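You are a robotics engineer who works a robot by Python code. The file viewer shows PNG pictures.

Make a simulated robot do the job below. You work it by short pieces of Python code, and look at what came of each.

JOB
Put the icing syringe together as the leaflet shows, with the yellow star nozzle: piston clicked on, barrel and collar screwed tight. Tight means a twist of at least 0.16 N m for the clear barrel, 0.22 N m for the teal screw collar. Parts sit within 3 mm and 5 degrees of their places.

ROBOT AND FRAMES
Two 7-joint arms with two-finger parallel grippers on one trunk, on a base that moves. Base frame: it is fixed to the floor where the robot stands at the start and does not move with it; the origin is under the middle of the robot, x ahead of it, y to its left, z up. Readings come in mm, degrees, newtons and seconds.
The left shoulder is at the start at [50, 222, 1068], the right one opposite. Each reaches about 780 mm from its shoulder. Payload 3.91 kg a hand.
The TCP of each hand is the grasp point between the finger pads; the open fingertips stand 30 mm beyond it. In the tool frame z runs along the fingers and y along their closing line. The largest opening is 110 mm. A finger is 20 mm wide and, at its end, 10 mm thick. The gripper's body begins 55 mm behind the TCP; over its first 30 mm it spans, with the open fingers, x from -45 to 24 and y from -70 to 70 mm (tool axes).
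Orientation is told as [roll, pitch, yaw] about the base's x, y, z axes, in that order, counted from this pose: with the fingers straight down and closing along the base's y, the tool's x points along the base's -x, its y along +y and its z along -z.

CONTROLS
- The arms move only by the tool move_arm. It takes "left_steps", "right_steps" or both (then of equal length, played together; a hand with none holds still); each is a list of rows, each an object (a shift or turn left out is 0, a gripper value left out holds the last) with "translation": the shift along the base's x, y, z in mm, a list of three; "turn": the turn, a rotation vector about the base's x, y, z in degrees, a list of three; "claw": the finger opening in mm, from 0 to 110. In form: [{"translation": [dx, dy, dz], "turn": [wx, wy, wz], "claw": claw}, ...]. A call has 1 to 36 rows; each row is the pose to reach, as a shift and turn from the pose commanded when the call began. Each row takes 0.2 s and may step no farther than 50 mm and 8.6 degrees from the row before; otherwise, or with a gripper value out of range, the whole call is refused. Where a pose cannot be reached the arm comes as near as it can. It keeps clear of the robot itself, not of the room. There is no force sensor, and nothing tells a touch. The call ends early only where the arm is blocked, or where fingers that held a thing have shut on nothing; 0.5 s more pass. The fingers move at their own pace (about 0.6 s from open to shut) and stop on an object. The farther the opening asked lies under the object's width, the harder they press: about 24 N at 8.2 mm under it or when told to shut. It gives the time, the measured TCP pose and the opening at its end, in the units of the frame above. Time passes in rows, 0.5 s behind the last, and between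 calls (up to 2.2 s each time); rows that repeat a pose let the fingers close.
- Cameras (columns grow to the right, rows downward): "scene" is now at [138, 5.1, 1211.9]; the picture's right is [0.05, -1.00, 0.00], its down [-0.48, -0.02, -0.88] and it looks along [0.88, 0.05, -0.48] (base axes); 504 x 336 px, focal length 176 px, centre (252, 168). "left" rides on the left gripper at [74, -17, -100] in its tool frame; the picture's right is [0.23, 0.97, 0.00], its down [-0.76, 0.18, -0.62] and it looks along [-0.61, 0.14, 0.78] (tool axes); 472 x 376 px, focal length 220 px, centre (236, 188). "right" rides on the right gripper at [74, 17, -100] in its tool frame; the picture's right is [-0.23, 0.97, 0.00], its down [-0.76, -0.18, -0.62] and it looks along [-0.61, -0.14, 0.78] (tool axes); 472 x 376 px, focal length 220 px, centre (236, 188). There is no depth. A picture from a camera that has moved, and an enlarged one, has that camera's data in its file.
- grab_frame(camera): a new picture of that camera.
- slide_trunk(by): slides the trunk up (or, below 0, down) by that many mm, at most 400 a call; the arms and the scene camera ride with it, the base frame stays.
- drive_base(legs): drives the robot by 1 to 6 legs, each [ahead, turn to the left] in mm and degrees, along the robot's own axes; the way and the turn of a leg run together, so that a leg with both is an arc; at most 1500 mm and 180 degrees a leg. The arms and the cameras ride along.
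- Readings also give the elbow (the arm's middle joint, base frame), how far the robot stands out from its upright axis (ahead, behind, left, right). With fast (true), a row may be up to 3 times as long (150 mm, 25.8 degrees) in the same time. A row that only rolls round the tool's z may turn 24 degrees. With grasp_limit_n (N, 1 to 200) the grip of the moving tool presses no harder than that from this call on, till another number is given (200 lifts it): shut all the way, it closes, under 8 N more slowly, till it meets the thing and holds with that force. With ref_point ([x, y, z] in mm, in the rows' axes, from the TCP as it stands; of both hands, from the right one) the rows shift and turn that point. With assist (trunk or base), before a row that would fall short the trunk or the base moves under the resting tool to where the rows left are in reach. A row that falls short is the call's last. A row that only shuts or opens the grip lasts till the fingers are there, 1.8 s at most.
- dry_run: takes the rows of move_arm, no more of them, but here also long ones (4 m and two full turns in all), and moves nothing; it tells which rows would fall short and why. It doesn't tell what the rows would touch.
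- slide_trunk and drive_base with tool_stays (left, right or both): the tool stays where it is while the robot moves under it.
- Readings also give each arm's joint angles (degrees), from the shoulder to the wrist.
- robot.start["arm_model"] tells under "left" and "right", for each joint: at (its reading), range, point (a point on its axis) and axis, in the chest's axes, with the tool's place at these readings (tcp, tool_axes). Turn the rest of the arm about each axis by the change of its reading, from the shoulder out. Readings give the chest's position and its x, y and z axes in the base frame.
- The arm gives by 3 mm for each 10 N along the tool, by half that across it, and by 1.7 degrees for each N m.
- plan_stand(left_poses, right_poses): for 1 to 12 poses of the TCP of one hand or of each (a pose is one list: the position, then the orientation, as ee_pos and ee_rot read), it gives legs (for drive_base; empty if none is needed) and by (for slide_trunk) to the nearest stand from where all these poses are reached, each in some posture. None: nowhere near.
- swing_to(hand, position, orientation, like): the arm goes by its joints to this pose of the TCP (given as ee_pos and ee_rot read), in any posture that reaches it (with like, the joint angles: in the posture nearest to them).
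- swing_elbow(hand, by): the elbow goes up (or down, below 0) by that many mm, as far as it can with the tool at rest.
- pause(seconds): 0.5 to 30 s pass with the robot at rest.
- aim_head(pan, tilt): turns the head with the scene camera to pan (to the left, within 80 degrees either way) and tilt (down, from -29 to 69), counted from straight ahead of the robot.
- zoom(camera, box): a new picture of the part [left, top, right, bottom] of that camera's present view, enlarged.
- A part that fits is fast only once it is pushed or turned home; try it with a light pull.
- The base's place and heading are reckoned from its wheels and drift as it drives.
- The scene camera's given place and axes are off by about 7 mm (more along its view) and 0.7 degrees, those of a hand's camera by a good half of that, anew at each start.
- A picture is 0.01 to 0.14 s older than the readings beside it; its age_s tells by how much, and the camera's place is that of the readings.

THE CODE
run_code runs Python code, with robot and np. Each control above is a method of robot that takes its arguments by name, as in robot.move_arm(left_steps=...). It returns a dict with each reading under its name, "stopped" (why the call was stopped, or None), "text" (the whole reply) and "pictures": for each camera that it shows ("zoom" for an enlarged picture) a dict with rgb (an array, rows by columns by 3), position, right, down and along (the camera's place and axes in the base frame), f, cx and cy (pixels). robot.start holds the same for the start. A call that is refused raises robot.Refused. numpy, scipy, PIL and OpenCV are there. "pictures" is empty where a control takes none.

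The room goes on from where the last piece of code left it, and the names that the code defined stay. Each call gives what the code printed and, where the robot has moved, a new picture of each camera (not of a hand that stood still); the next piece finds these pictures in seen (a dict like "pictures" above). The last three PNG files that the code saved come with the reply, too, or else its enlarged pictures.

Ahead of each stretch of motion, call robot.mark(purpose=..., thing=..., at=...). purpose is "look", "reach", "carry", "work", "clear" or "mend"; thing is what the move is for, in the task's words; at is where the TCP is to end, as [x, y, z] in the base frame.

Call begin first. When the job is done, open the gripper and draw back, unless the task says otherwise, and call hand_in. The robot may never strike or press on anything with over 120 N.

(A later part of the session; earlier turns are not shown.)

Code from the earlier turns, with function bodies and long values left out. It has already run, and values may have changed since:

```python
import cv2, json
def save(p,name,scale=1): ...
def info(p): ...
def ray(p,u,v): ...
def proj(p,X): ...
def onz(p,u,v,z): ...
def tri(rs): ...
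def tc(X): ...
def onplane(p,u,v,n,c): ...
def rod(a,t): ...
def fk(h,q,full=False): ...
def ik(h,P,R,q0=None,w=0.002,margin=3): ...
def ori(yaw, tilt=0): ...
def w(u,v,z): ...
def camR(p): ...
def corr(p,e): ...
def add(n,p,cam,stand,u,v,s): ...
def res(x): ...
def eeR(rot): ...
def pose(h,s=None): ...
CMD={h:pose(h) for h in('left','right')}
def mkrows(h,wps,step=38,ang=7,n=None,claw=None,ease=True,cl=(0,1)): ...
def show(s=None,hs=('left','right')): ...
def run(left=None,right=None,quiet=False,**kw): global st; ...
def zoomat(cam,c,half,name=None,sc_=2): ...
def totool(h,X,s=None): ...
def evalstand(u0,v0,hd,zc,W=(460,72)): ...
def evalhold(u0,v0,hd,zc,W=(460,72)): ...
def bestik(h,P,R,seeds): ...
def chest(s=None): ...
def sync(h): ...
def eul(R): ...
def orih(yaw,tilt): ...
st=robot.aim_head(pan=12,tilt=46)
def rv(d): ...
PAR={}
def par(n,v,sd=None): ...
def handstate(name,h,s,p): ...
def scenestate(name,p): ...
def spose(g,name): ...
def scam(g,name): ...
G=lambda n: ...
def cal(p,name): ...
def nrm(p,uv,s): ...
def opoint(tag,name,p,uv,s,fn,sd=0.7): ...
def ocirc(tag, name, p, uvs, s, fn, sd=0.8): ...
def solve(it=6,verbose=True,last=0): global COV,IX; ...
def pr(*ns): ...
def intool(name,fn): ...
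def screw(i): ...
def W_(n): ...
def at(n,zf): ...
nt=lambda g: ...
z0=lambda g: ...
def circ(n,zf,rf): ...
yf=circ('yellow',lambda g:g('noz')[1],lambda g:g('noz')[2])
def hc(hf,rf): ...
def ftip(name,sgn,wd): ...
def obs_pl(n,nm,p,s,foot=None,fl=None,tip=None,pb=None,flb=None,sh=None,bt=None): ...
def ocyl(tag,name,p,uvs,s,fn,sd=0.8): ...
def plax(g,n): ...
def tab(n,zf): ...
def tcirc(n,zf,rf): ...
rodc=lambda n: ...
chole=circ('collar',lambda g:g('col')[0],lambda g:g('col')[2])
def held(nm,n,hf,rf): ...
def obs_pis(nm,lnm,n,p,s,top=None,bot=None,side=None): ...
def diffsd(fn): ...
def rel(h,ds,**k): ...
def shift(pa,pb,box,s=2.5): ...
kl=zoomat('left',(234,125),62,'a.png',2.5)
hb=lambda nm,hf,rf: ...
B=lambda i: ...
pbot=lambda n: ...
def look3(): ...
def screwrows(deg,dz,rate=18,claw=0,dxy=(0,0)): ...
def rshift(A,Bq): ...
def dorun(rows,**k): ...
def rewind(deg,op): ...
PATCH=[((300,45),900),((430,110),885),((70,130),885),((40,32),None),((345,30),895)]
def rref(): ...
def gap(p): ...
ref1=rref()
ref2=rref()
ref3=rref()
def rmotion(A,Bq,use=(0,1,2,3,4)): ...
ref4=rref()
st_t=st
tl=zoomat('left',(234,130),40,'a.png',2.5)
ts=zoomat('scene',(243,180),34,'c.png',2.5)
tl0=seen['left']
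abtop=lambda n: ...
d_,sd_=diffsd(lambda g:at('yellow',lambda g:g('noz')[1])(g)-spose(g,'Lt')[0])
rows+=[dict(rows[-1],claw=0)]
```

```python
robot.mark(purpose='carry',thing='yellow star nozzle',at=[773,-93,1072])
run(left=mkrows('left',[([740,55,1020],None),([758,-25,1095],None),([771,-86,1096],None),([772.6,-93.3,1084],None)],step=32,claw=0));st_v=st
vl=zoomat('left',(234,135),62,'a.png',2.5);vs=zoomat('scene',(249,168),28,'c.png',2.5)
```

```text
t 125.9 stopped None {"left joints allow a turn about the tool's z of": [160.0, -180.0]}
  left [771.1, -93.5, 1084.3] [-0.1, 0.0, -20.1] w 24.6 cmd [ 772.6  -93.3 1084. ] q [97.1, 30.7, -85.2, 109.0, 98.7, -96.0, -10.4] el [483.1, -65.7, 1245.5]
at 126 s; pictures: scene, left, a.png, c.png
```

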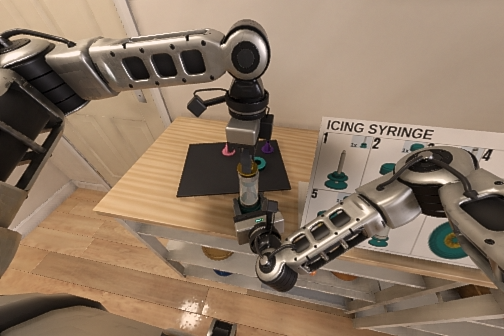

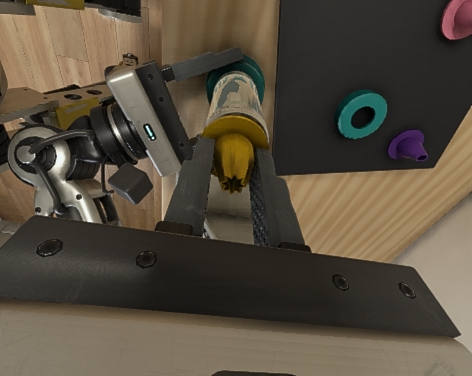

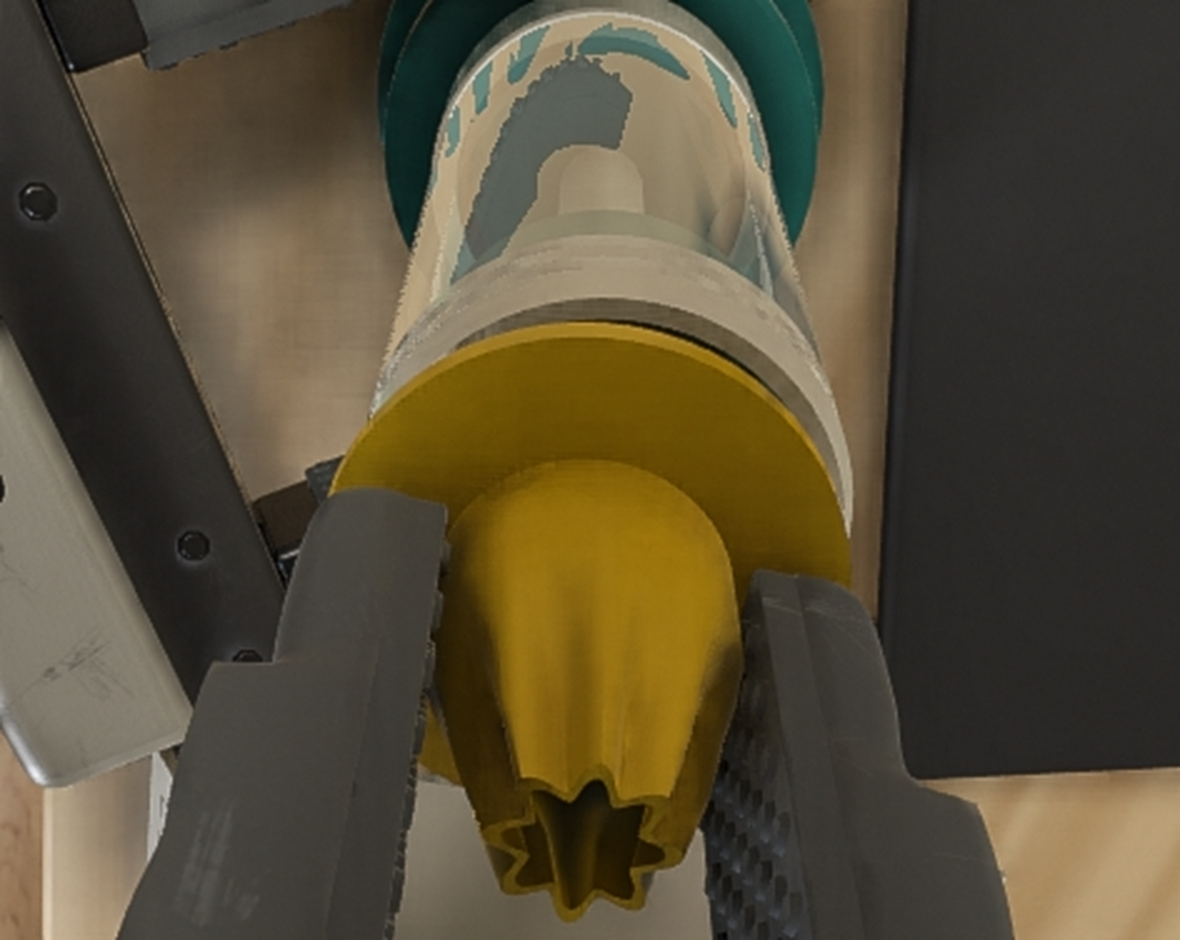

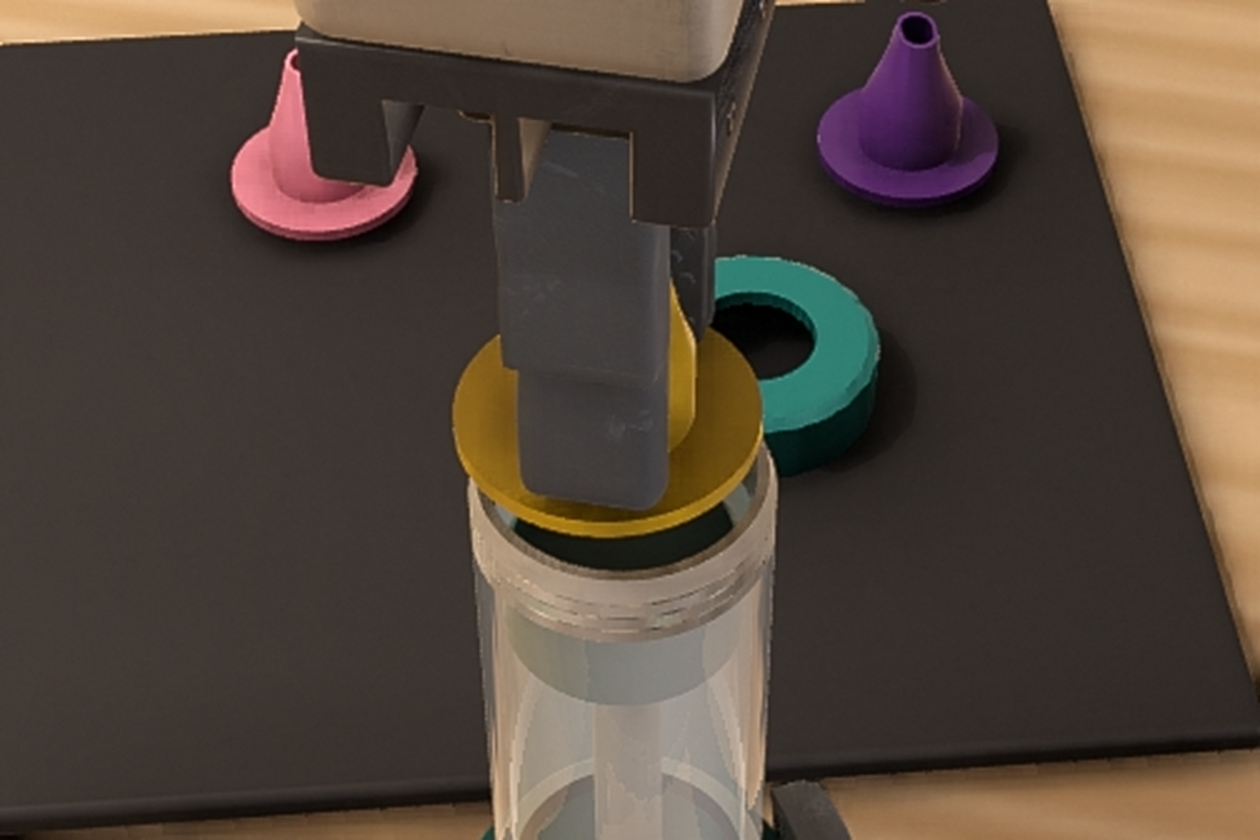

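```python
handstate('Lv','left',st_v,vl);scenestate('Hv',vs)
par('hn',[1.5,0,39.5,0,0],[4,.3,3,.7,.7])
hn=lambda nm,hf,rf:held(nm,'hn',hf,rf);N_=lambda i:(lambda g:g('noz')[i])
opoint('ytip','Lv',vl,(585,845),2.5,lambda g:hn('Lv',N_(0),z0)(g)[0])
ocirc('yf','Lv',vl,[(590,337),(851,570),(335,485)],2.5,hn('Lv',N_(1),N_(2)))
ocirc('yf','Hv',vs,[(453,410),(763,410),(608,523)],2.5,hn('Lv',N_(1),N_(2)))
ocirc('yfb','Hv',vs,[(608,537)],2.5,hn('Lv',lambda g:g('noz')[1]-g('noz2')[0],N_(2)))
par('bar2',[22.5,23.4]) # rim outer r, tube r
ocirc('btop','Hv',vs,[(626,571),(765,480)],2.5,abtop('W4'))
ocirc('btopo','Lv',vl,[(600,297),(420,375),(800,395)],2.5,tcirc('W4',lambda g:g('plu')[2]+g('bar')[0],lambda g:g('bar2')[0]),1.5)
ocirc('btopo','Lk',kl,[(577,381),(577,820)],2.5,circ('barrel',B(0),lambda g:g('bar2')[0]))
tube=lambda n:tcirc(n,lambda g:130,lambda g:g('bar2')[1])
ocyl('tube','Hv',vs,[(479,620),(772,620),(492,800),(767,800)],2.5,tube('W4'));ocyl('tube','Lv',vl,[(412,245),(792,245),(388,345),(815,345)],2.5,tube('W4'))
opoint('utip','Hv',vs,(917,30),2.5,at('purple',nt))
obs_pl('W4','Lv',vl,2.5,fl=[(384,140),(819,135)])
np.set_printoptions(precision=2,suppress=True)
solve(3);pr('hn','noz2','W4','bar2')
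d_,sd_=diffsd(lambda g:abtop('W4')(g)[0]-hn('Lv',lambda g:g('noz')[1]-g('noz2')[0],z0)(g)[0]);print(d_,sd_,spose(G,'Lv')[0])
```

```text
step 0.004 big: [] 
hn [ 1.83 -0.01 40.29  0.   -0.34] +- [0.33 0.14 0.72 0.57 0.26]
noz2 [3.26] +- [0.42]
W4 [771.21 -92.4    0.14  -0.13] +- [0.49 0.48 0.16 0.15]
bar2 [22.97 24.07] +- [0.15 0.12]
[  2.56   1.28 -11.91] [0.23 0.2  0.54] [ 770.78  -94.62 1084.09]
at 126 s; pictures: none, as the robot has not moved
```

```python
np.set_printoptions(precision=1,suppress=True)
run(left=rel('left',[(1.8,.9,-3.5),(2.4,1.1,-7.5)],claw=0))
wl=zoomat('left',(234,135),62,'a.png',2.5);ws=zoomat('scene',(249,168),28,'c.png',2.5)
```

```text
t 126.7 stopped None {"left joints allow a turn about the tool's z of": [160.0, -180.0]}
  left [775.3, -93.3, 1077.1] [-0.1, 0.0, -20.2] w 24.6 cmd [ 775.   -92.2 1076.5] q [96.2, 30.2, -85.7, 108.6, 97.6, -95.4, -10.6] el [488.1, -65.0, 1239.2]
at 127 s; pictures: scene, left, a.png, c.png
```

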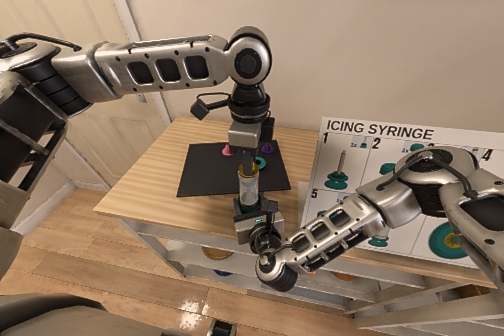

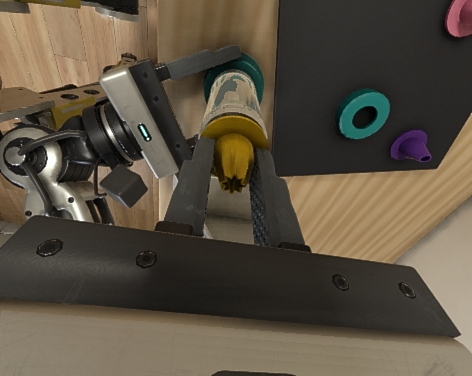

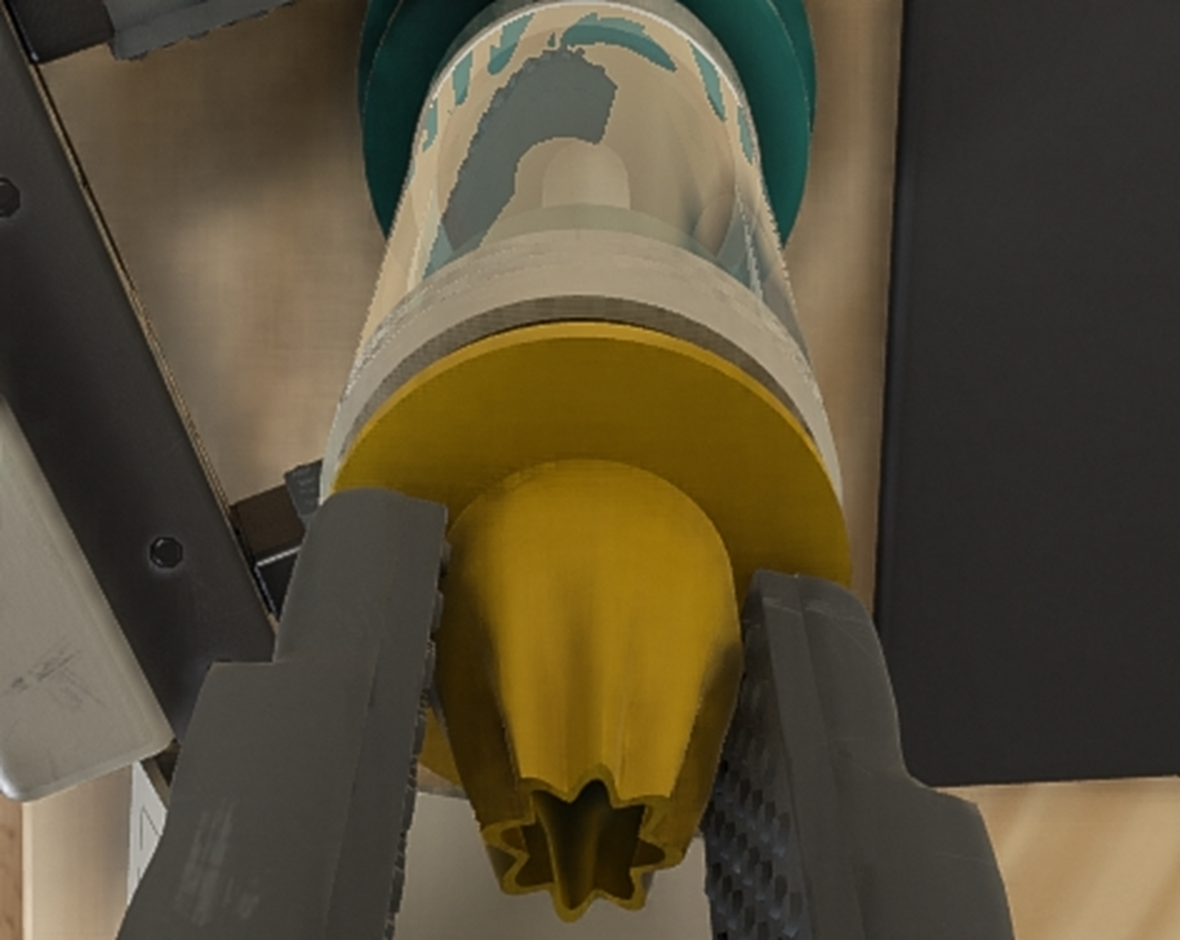

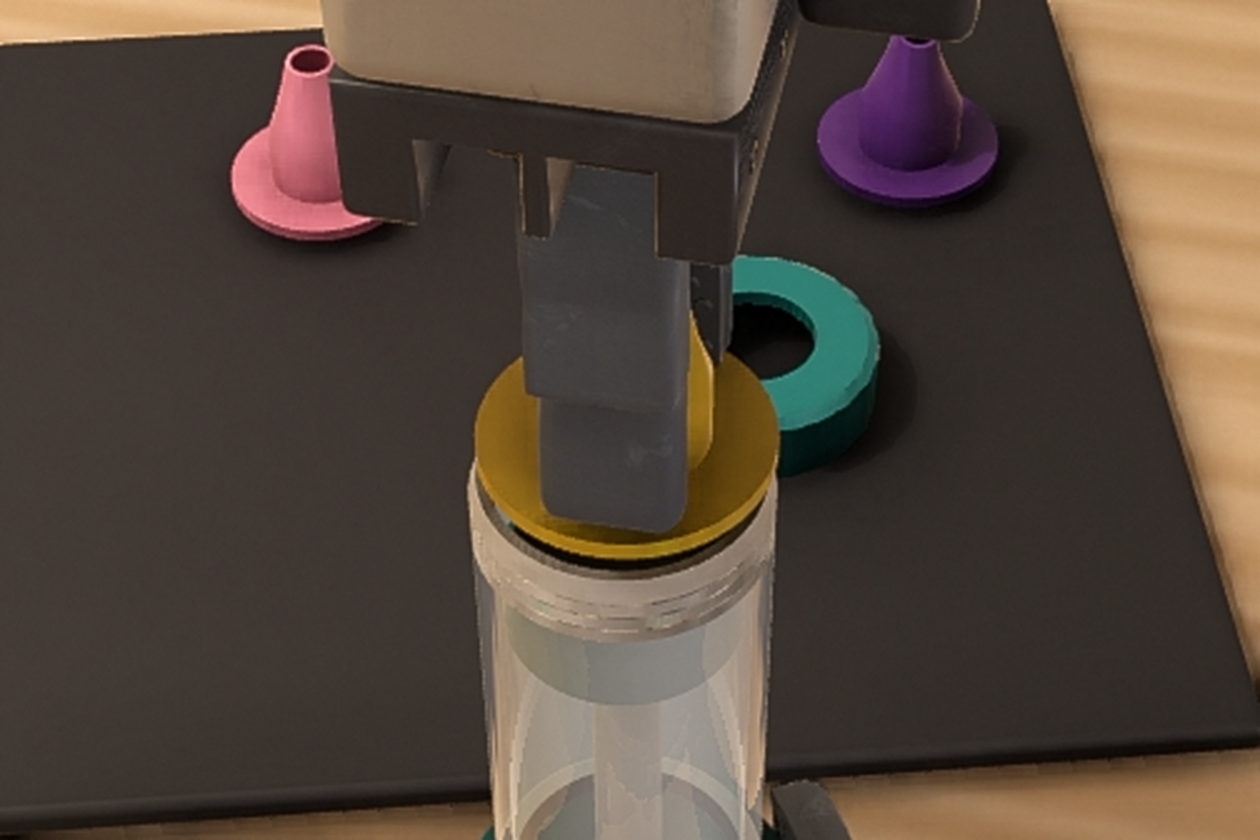

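```python
run(left=rel('left',[(-.6,-.3,-2),(-.6,-.3,-4.5),(-.6,-.3,-6.5)],claw=0))
wl=zoomat('left',(234,135),62,'a.png',2.5);ws=zoomat('scene',(249,168),28,'c.png',2.5);print(wl['position'],vl['position'])
```

```text
t 127.5 stopped None {"left joints allow a turn about the tool's z of": [160.0, -180.0]}
  left [774.1, -93.1, 1071.5] [0.0, 0.0, -20.2] w 24.6 cmd [ 774.4  -92.5 1070. ] q [95.7, 30.3, -86.0, 108.7, 96.9, -94.9, -10.5] el [491.3, -65.2, 1233.6]
[ 699.5  -84.9 1170.9] [ 695.4  -86.2 1183.3]
at 128 s; pictures: scene, left, a.png, c.png
```

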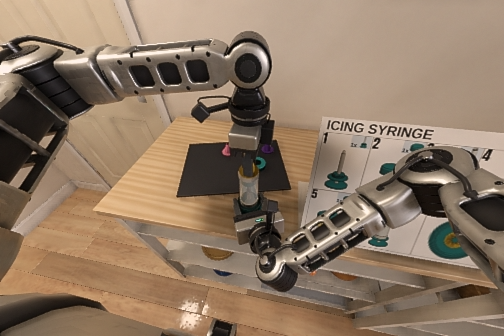

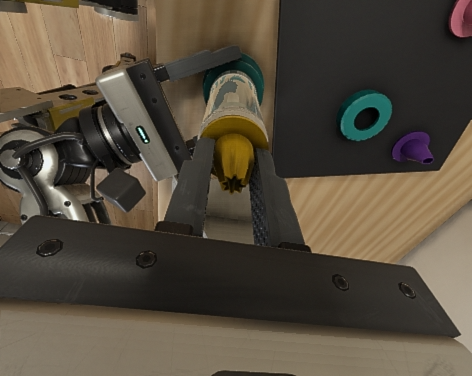

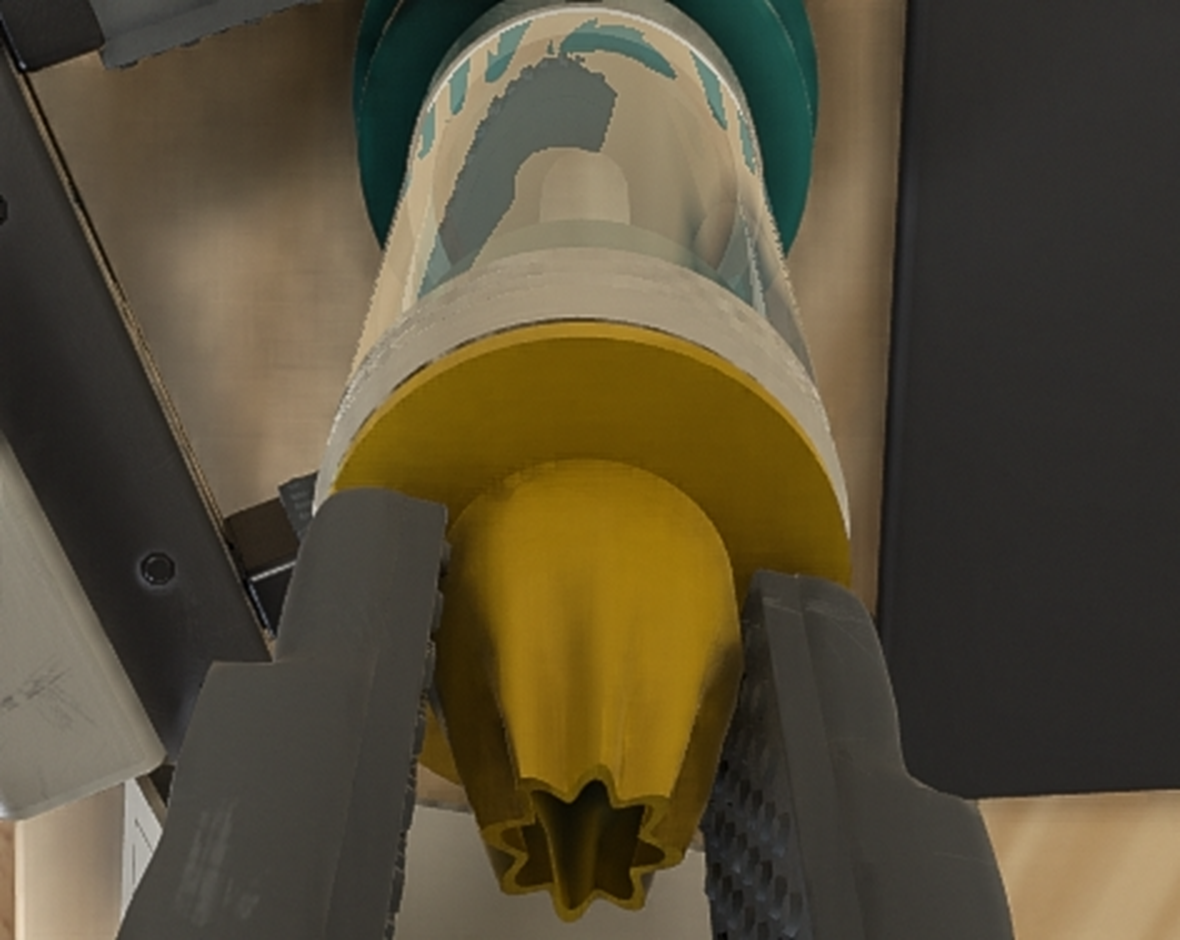

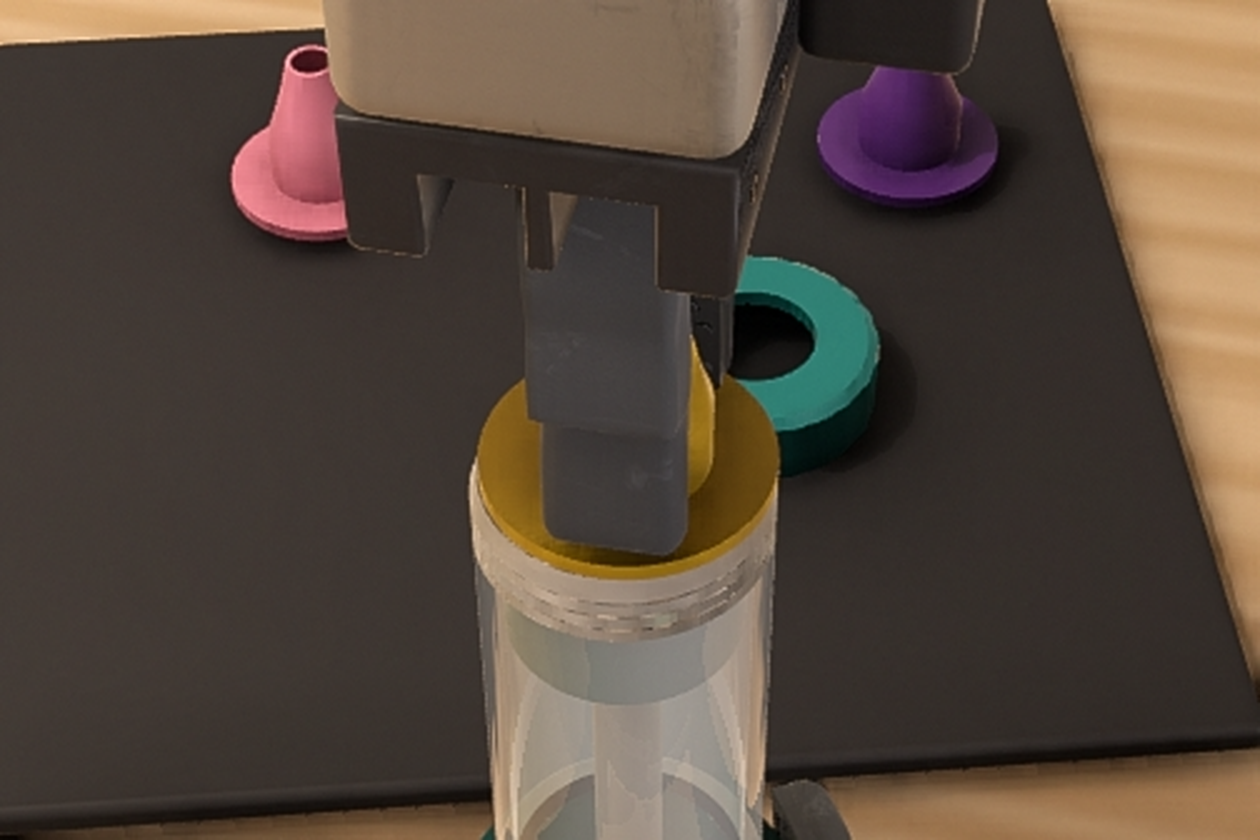

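```python
robot.mark(purpose='clear',thing='yellow star nozzle',at=[775,-90,1115])
run(left=rel('left',[(0,0,1)],claw=52))
robot.mark(purpose='reach',thing='teal screw collar',at=[823,64,921])
rows=mkrows('left',[([775,-90,1116],ori(-16)),([812,30,1105],ori(20)),([822.7,63.7,975],ori(45))],step=36,ang=7.6,claw=80,cl=(.35,1))
run(left=rows);st_x=st
xl=zoomat('left',(234,125),46,'a.png',2.5);xs=zoomat('scene',(249,176),34,'c.png',2.5)
```

```text
t 128.1 stopped None {"left joints allow a turn about the tool's z of": [160.0, -180.0]}
  left [775.2, -91.7, 1071.2] [0.0, 0.1, -20.2] w 52.2 cmd [ 774.4  -92.5 1071. ] q [95.6, 30.3, -86.1, 108.6, 96.8, -94.9, -10.7] el [491.3, -65.2, 1233.6]
t 131.0 stopped None {"left joints allow a turn about the tool's z of": [190.0, -150.0]}
  left [823.2, 63.3, 975.4] [-0.2, 0.1, 45.0] w 79.5 cmd [822.7  63.7 975. ] q [88.1, 15.5, -95.1, 61.9, 91.2, -84.3, 22.1] el [567.4, -67.6, 1196.4]
at 131 s; pictures: scene, left, a.png, c.png
```

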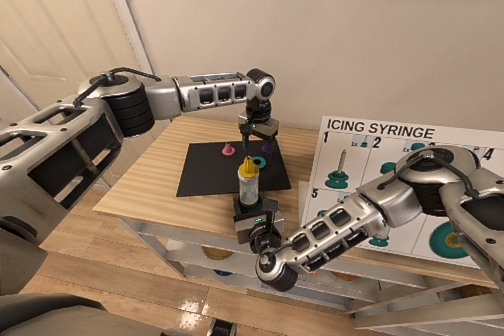

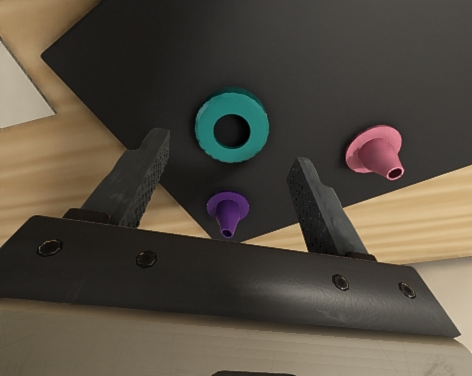

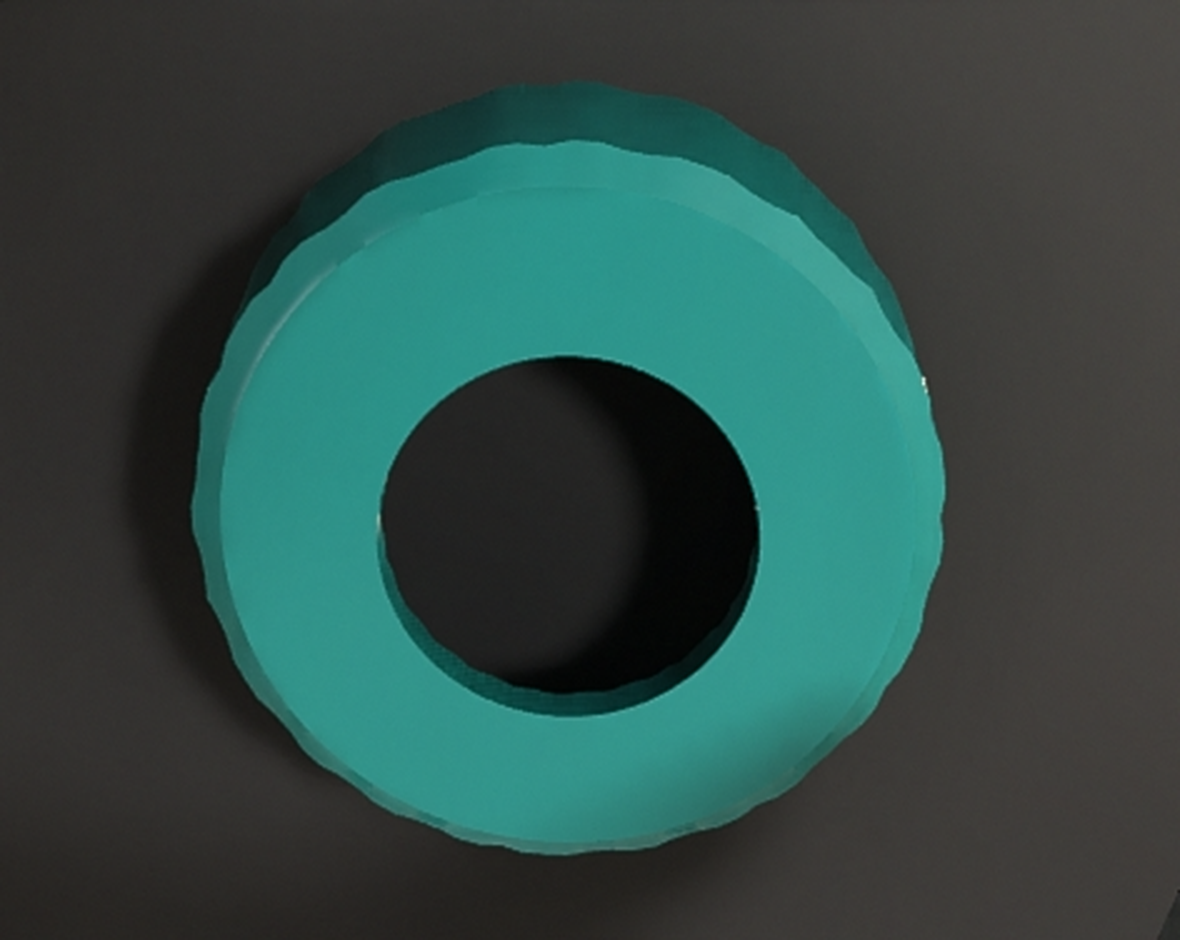

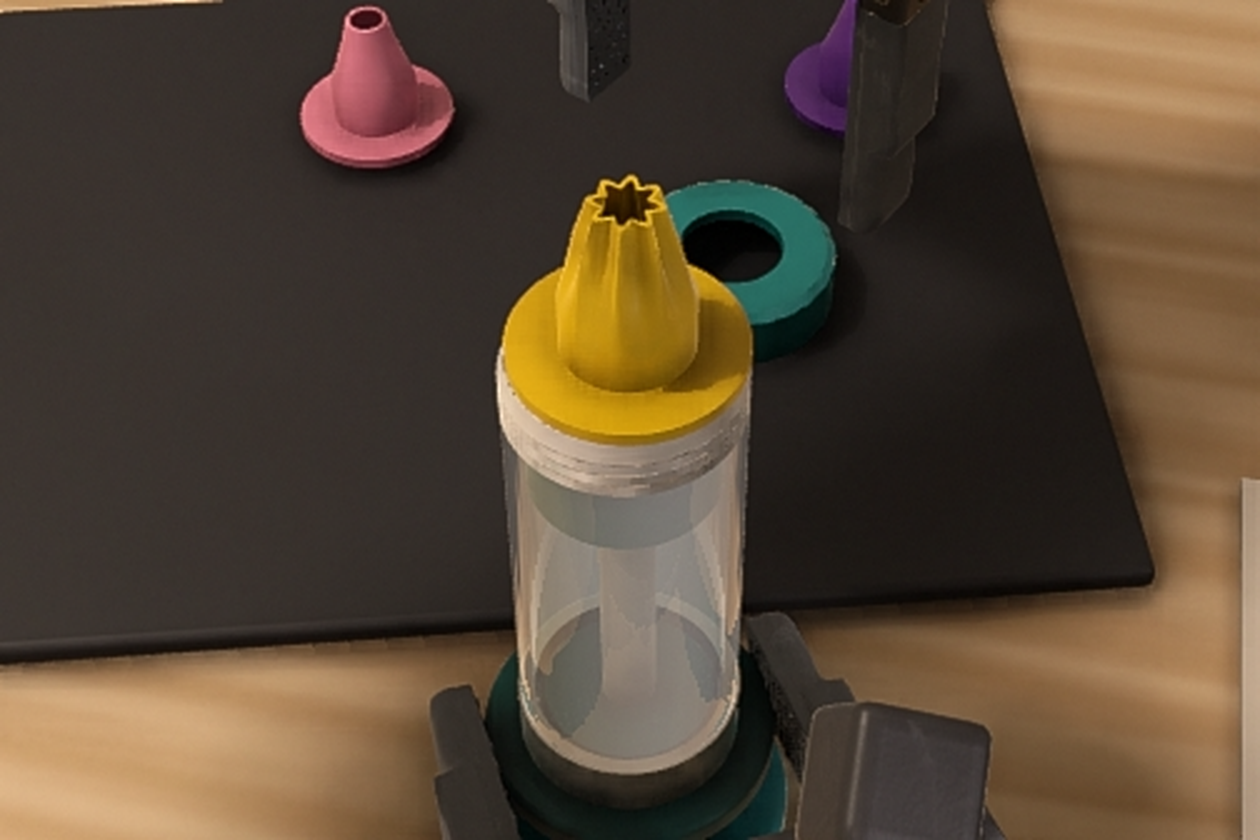

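```python
handstate('Lx','left',st_x,xl);scenestate('Hx',xs)
ocirc('chole','Lx',xl,[(378,540),(569,355),(760,540),(569,717)],2.5,chole)
ocirc('cb','Lx',xl,[(560,82)],2.5,circ('collar',z0,lambda g:g('col')[1]),2)
xl0=seen['left'];opoint('ptip','Lx',xl0,(395.5,173.5),1,at('pink',nt),.6);opoint('utip','Lx',xl0,(228.5,234),1,at('purple',nt),.6)
solve(3);d_,sd_=diffsd(lambda g:at('collar',z0)(g)-spose(g,'Lx')[0]);print(d_.round(2).tolist(),sd_,spose(G,'Lx')[0],PAR['col'])
rows=mkrows('left',[(CMD['left'][0]+[d_[0],d_[1],d_[2]+33.0],None)],step=24,claw=76);rows+=[dict(rows[-1],claw=0)]
run(left=rows);st_y=st
yl=zoomat('left',(234,155),62,'a.png',2.5)
```

```text
step 0.001 big: [] 
[1.04, 0.2, -86.52] [0.3 0.3 0.6] [822.   63.2 975.2] [17.9 29.6 14.9]
t 133.1 stopped None {"left joints allow a turn about the tool's z of": [190.0, -150.0]}
  left [823.9, 64.3, 922.4] [-0.2, 0.2, 45.0] w 58.5 cmd [823.7  63.9 921.5] q [82.5, 13.6, -96.0, 57.8, 88.0, -79.6, 20.6] el [576.1, -69.1, 1166.5]
at 133 s; pictures: scene, left, a.png
```

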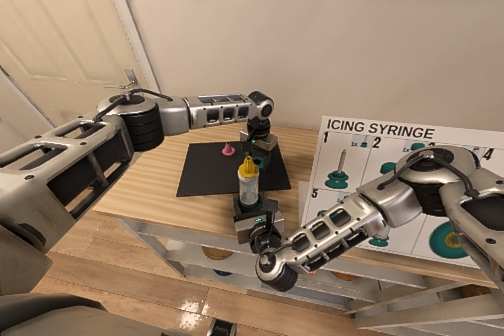

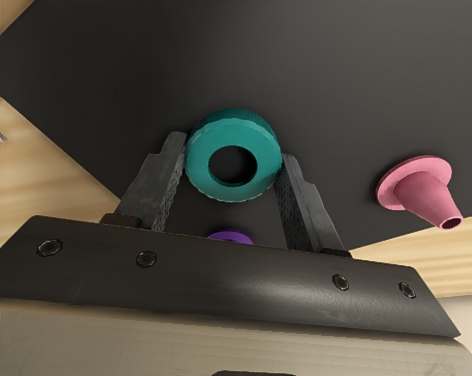

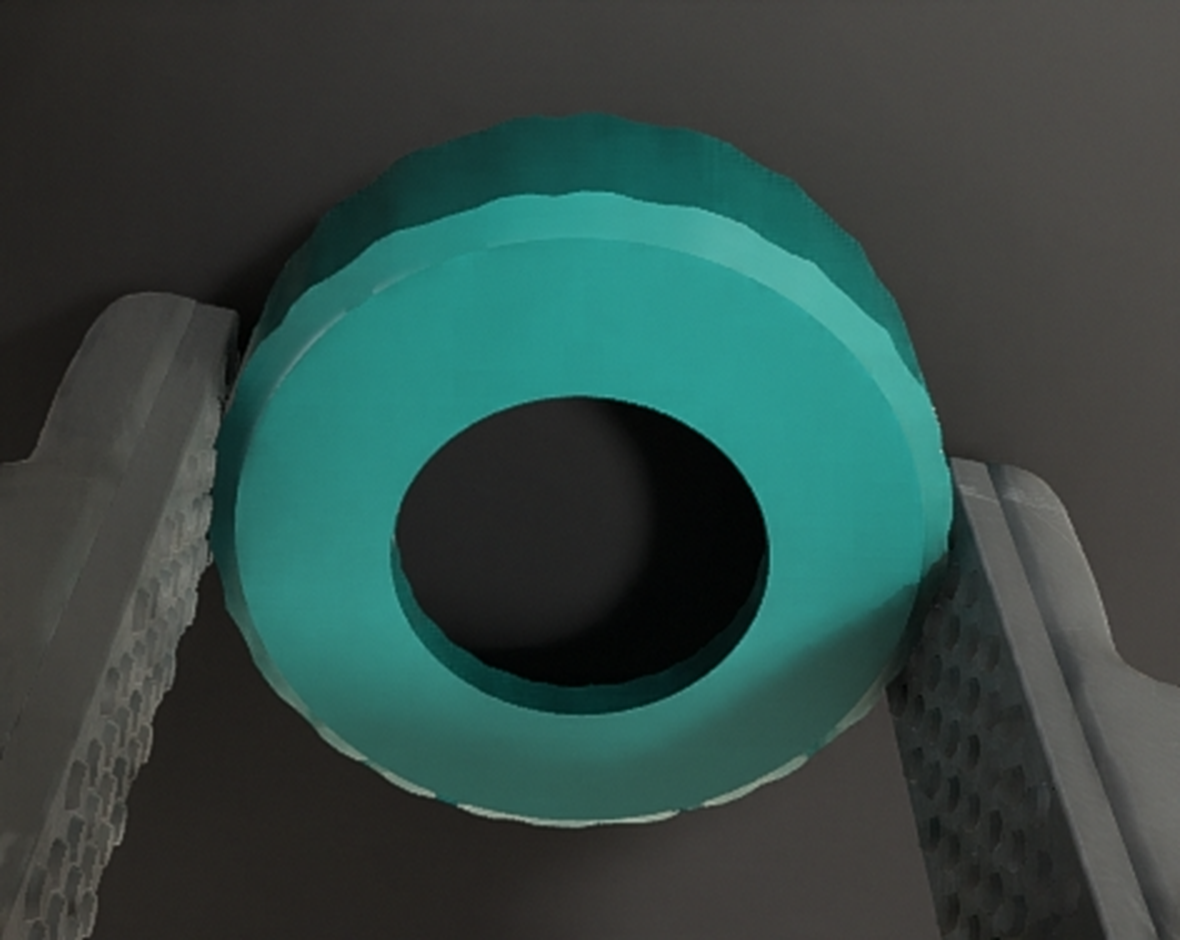

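```python
Rb_=ori(150);Pt=np.array([772.5,-92.0,1083])-Rb_[:,0]*.8
rows=mkrows('left',[([820,58,1030],ori(75)),([795,-15,1125],ori(118)),([Pt[0]+1,Pt[1]+2,1126],ori(146)),(Pt,Rb_)],step=32,ang=7.2,claw=0)
d=robot.dry_run(left_steps=rows);print(len(rows),d['text'])
if 'every row' in d['text']:
    robot.mark(purpose='carry',thing='teal screw collar',at=[772,-92,1066])
    run(left=rows);st_z=st
    zl_=zoomat('left',(234,140),70,'a.png',2.5);zs=zoomat('scene',(249,172),28,'c.png',2.5)
```

```text
17 every row is in reach
t 137.0 stopped None {"left joints allow a turn about the tool's z of": [330.0, -10.0]}
  left [772.1, -92.4, 1083.4] [-0.1, -0.1, 149.9] w 58.4 cmd [ 771.8  -91.6 1083. ] q [103.1, 30.9, -92.1, 108.6, 102.0, -90.8, 158.2] el [481.7, -69.5, 1265.0]
at 137 s; pictures: scene, left, a.png, c.png
```

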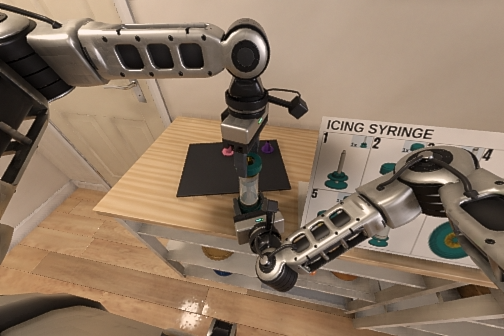

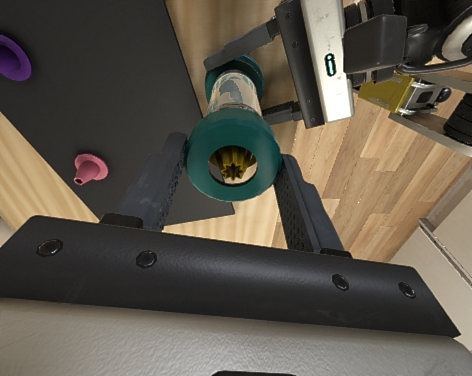

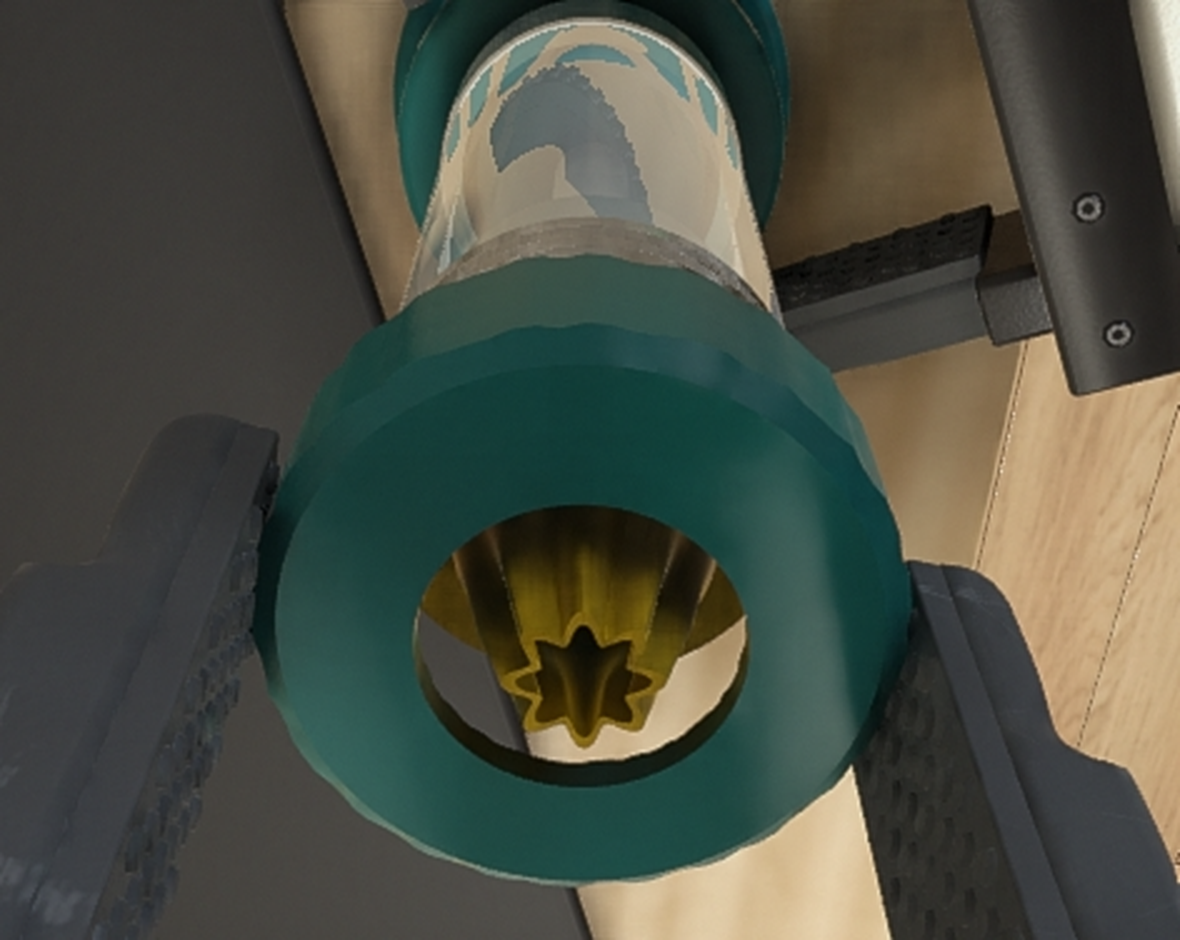

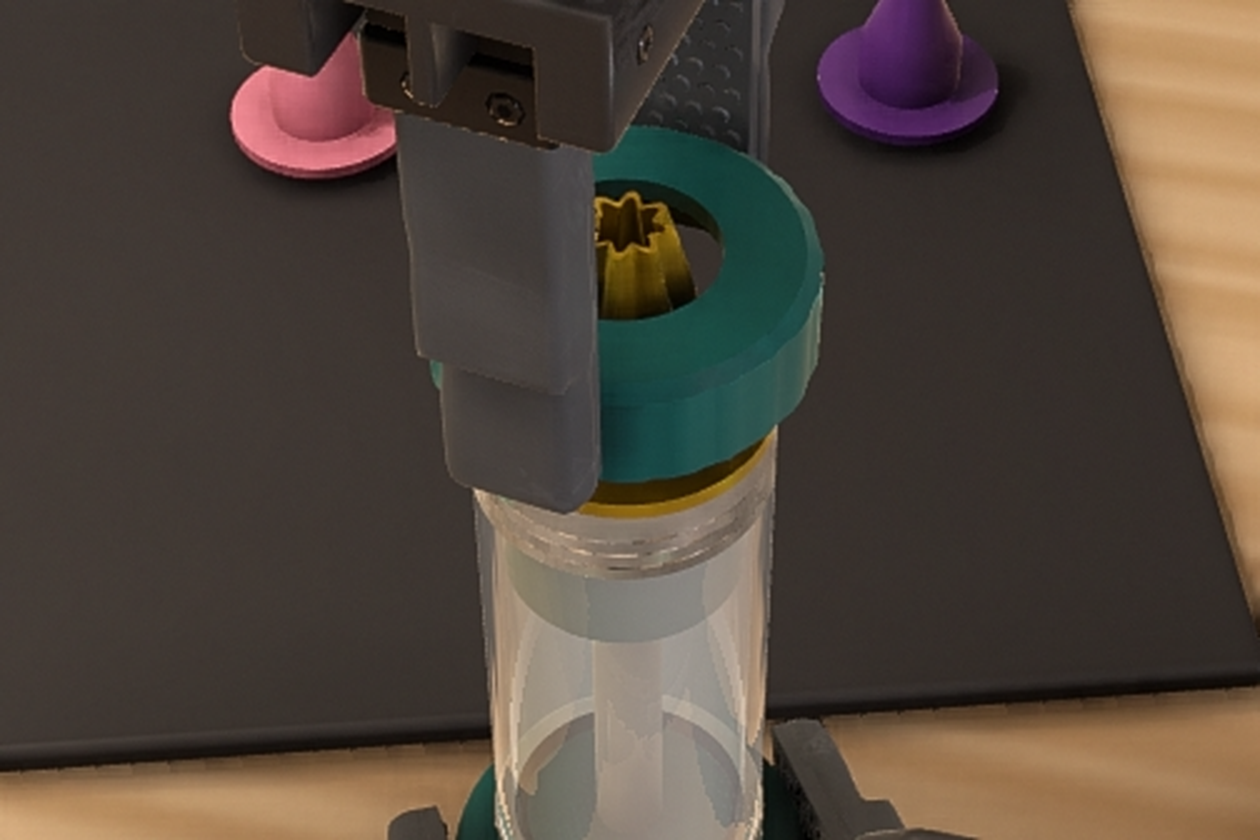

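```python
handstate('Lz','left',st_z,zl_);scenestate('Hz',zs)
par('hcol',[.8,0,33.5,0,0],[3,.3,2,.5,.5]);hcl=lambda nm,hf,rf:held(nm,'hcol',hf,rf);C_=lambda i:(lambda g:g('col')[i])
ocirc('chole','Lz',zl_,[(413,645),(581,504),(749,645),(581,787)],2.5,hcl('Lz',C_(0),C_(2)))
ocirc('chole','Hz',zs,[(723,250),(625,180),(625,321)],2.5,hcl('Lz',C_(0),C_(2)))
ocyl('cs','Hz',zs,[(822,310),(431,368)],2.5,hcl('Lz',lambda g:6,C_(1)),1.2)
par('noff',[0,0],[1,1])
ntip=lambda g:tab('W4',lambda g:g('plu')[2]+g('bar')[0]+g('noz')[0]-g('noz')[1]+g('noz2')[0])(g)+np.r_[g('noff'),0]
opoint('ntip','Lz',zl_,(583,682),2.5,ntip);opoint('ntip','Hz',zs,(629,225),2.5,ntip);opoint('ntip','Hx',xs,(629,201),2.5,ntip)
ocyl('tube','Hx',xs,[(505,490),(747,490),(520,700),(741,700)],2.5,tube('W4'));opoint('ptip','Hx',xs,(367,19),2.5,at('pink',nt))
ocyl('tube','Hz',zs,[(479,560),(772,560),(494,760),(766,760)],2.5,tube('W4'));ocyl('tube','Lz',zl_,[(421,230),(760,230),(403,298),(776,298)],2.5,tube('W4'))
obs_pl('W4','Lz',zl_,2.5,fl=[(399,135),(785,135)])
np.set_printoptions(precision=2,suppress=True)
solve(3);pr('hcol','noff','W4')
d_,sd_=diffsd(lambda g:abtop('W4')(g)[0]-hcl('Lz',z0,z0)(g)[0]);print(d_,sd_,spose(G,'Lz')[0],np.degrees(hcl('Lz',z0,z0)(G)[1][:2]))
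```

```text
step 0.001 big: [] 
hcol [ 0.9  -0.03 33.33 -0.09  0.07] +- [0.37 0.16 0.65 0.43 0.42]
noff [1.05 0.06] +- [0.29 0.29]
W4 [771.44 -92.65   0.08  -0.07] +- [0.39 0.39 0.14 0.13]
[ -0.31  -0.53 -14.9 ] [0.28 0.26 0.65] [ 771.17  -91.96 1084.01] [ 0.09 -0.11]
at 137 s; pictures: none, as the robot has not moved
```

```python
np.set_printoptions(precision=1,suppress=True)
run(left=rel('left',[(-.2,-.5,z) for z in(-5,-10,-14,-18,-21)],claw=0))
def look2(): return zoomat('left',(234,140),70,'a.png',2.5),zoomat('scene',(249,172),28,'c.png',2.5)
al,as_=look2();print(al['position'],zl_['position'])
```

```text
t 138.1 stopped None {"left joints allow a turn about the tool's z of": [330.0, -10.0]}
  left [770.4, -92.7, 1066.7] [-0.1, -0.2, 149.9] w 58.4 cmd [ 771.6  -92.1 1062. ] q [101.3, 30.9, -93.2, 109.3, 99.9, -89.3, 158.6] el [481.8, -65.9, 1259.1]
[ 841.9 -115.6 1166.2] [ 843.2 -114.  1184. ]
at 138 s; pictures: scene, left, a.png, c.png
```

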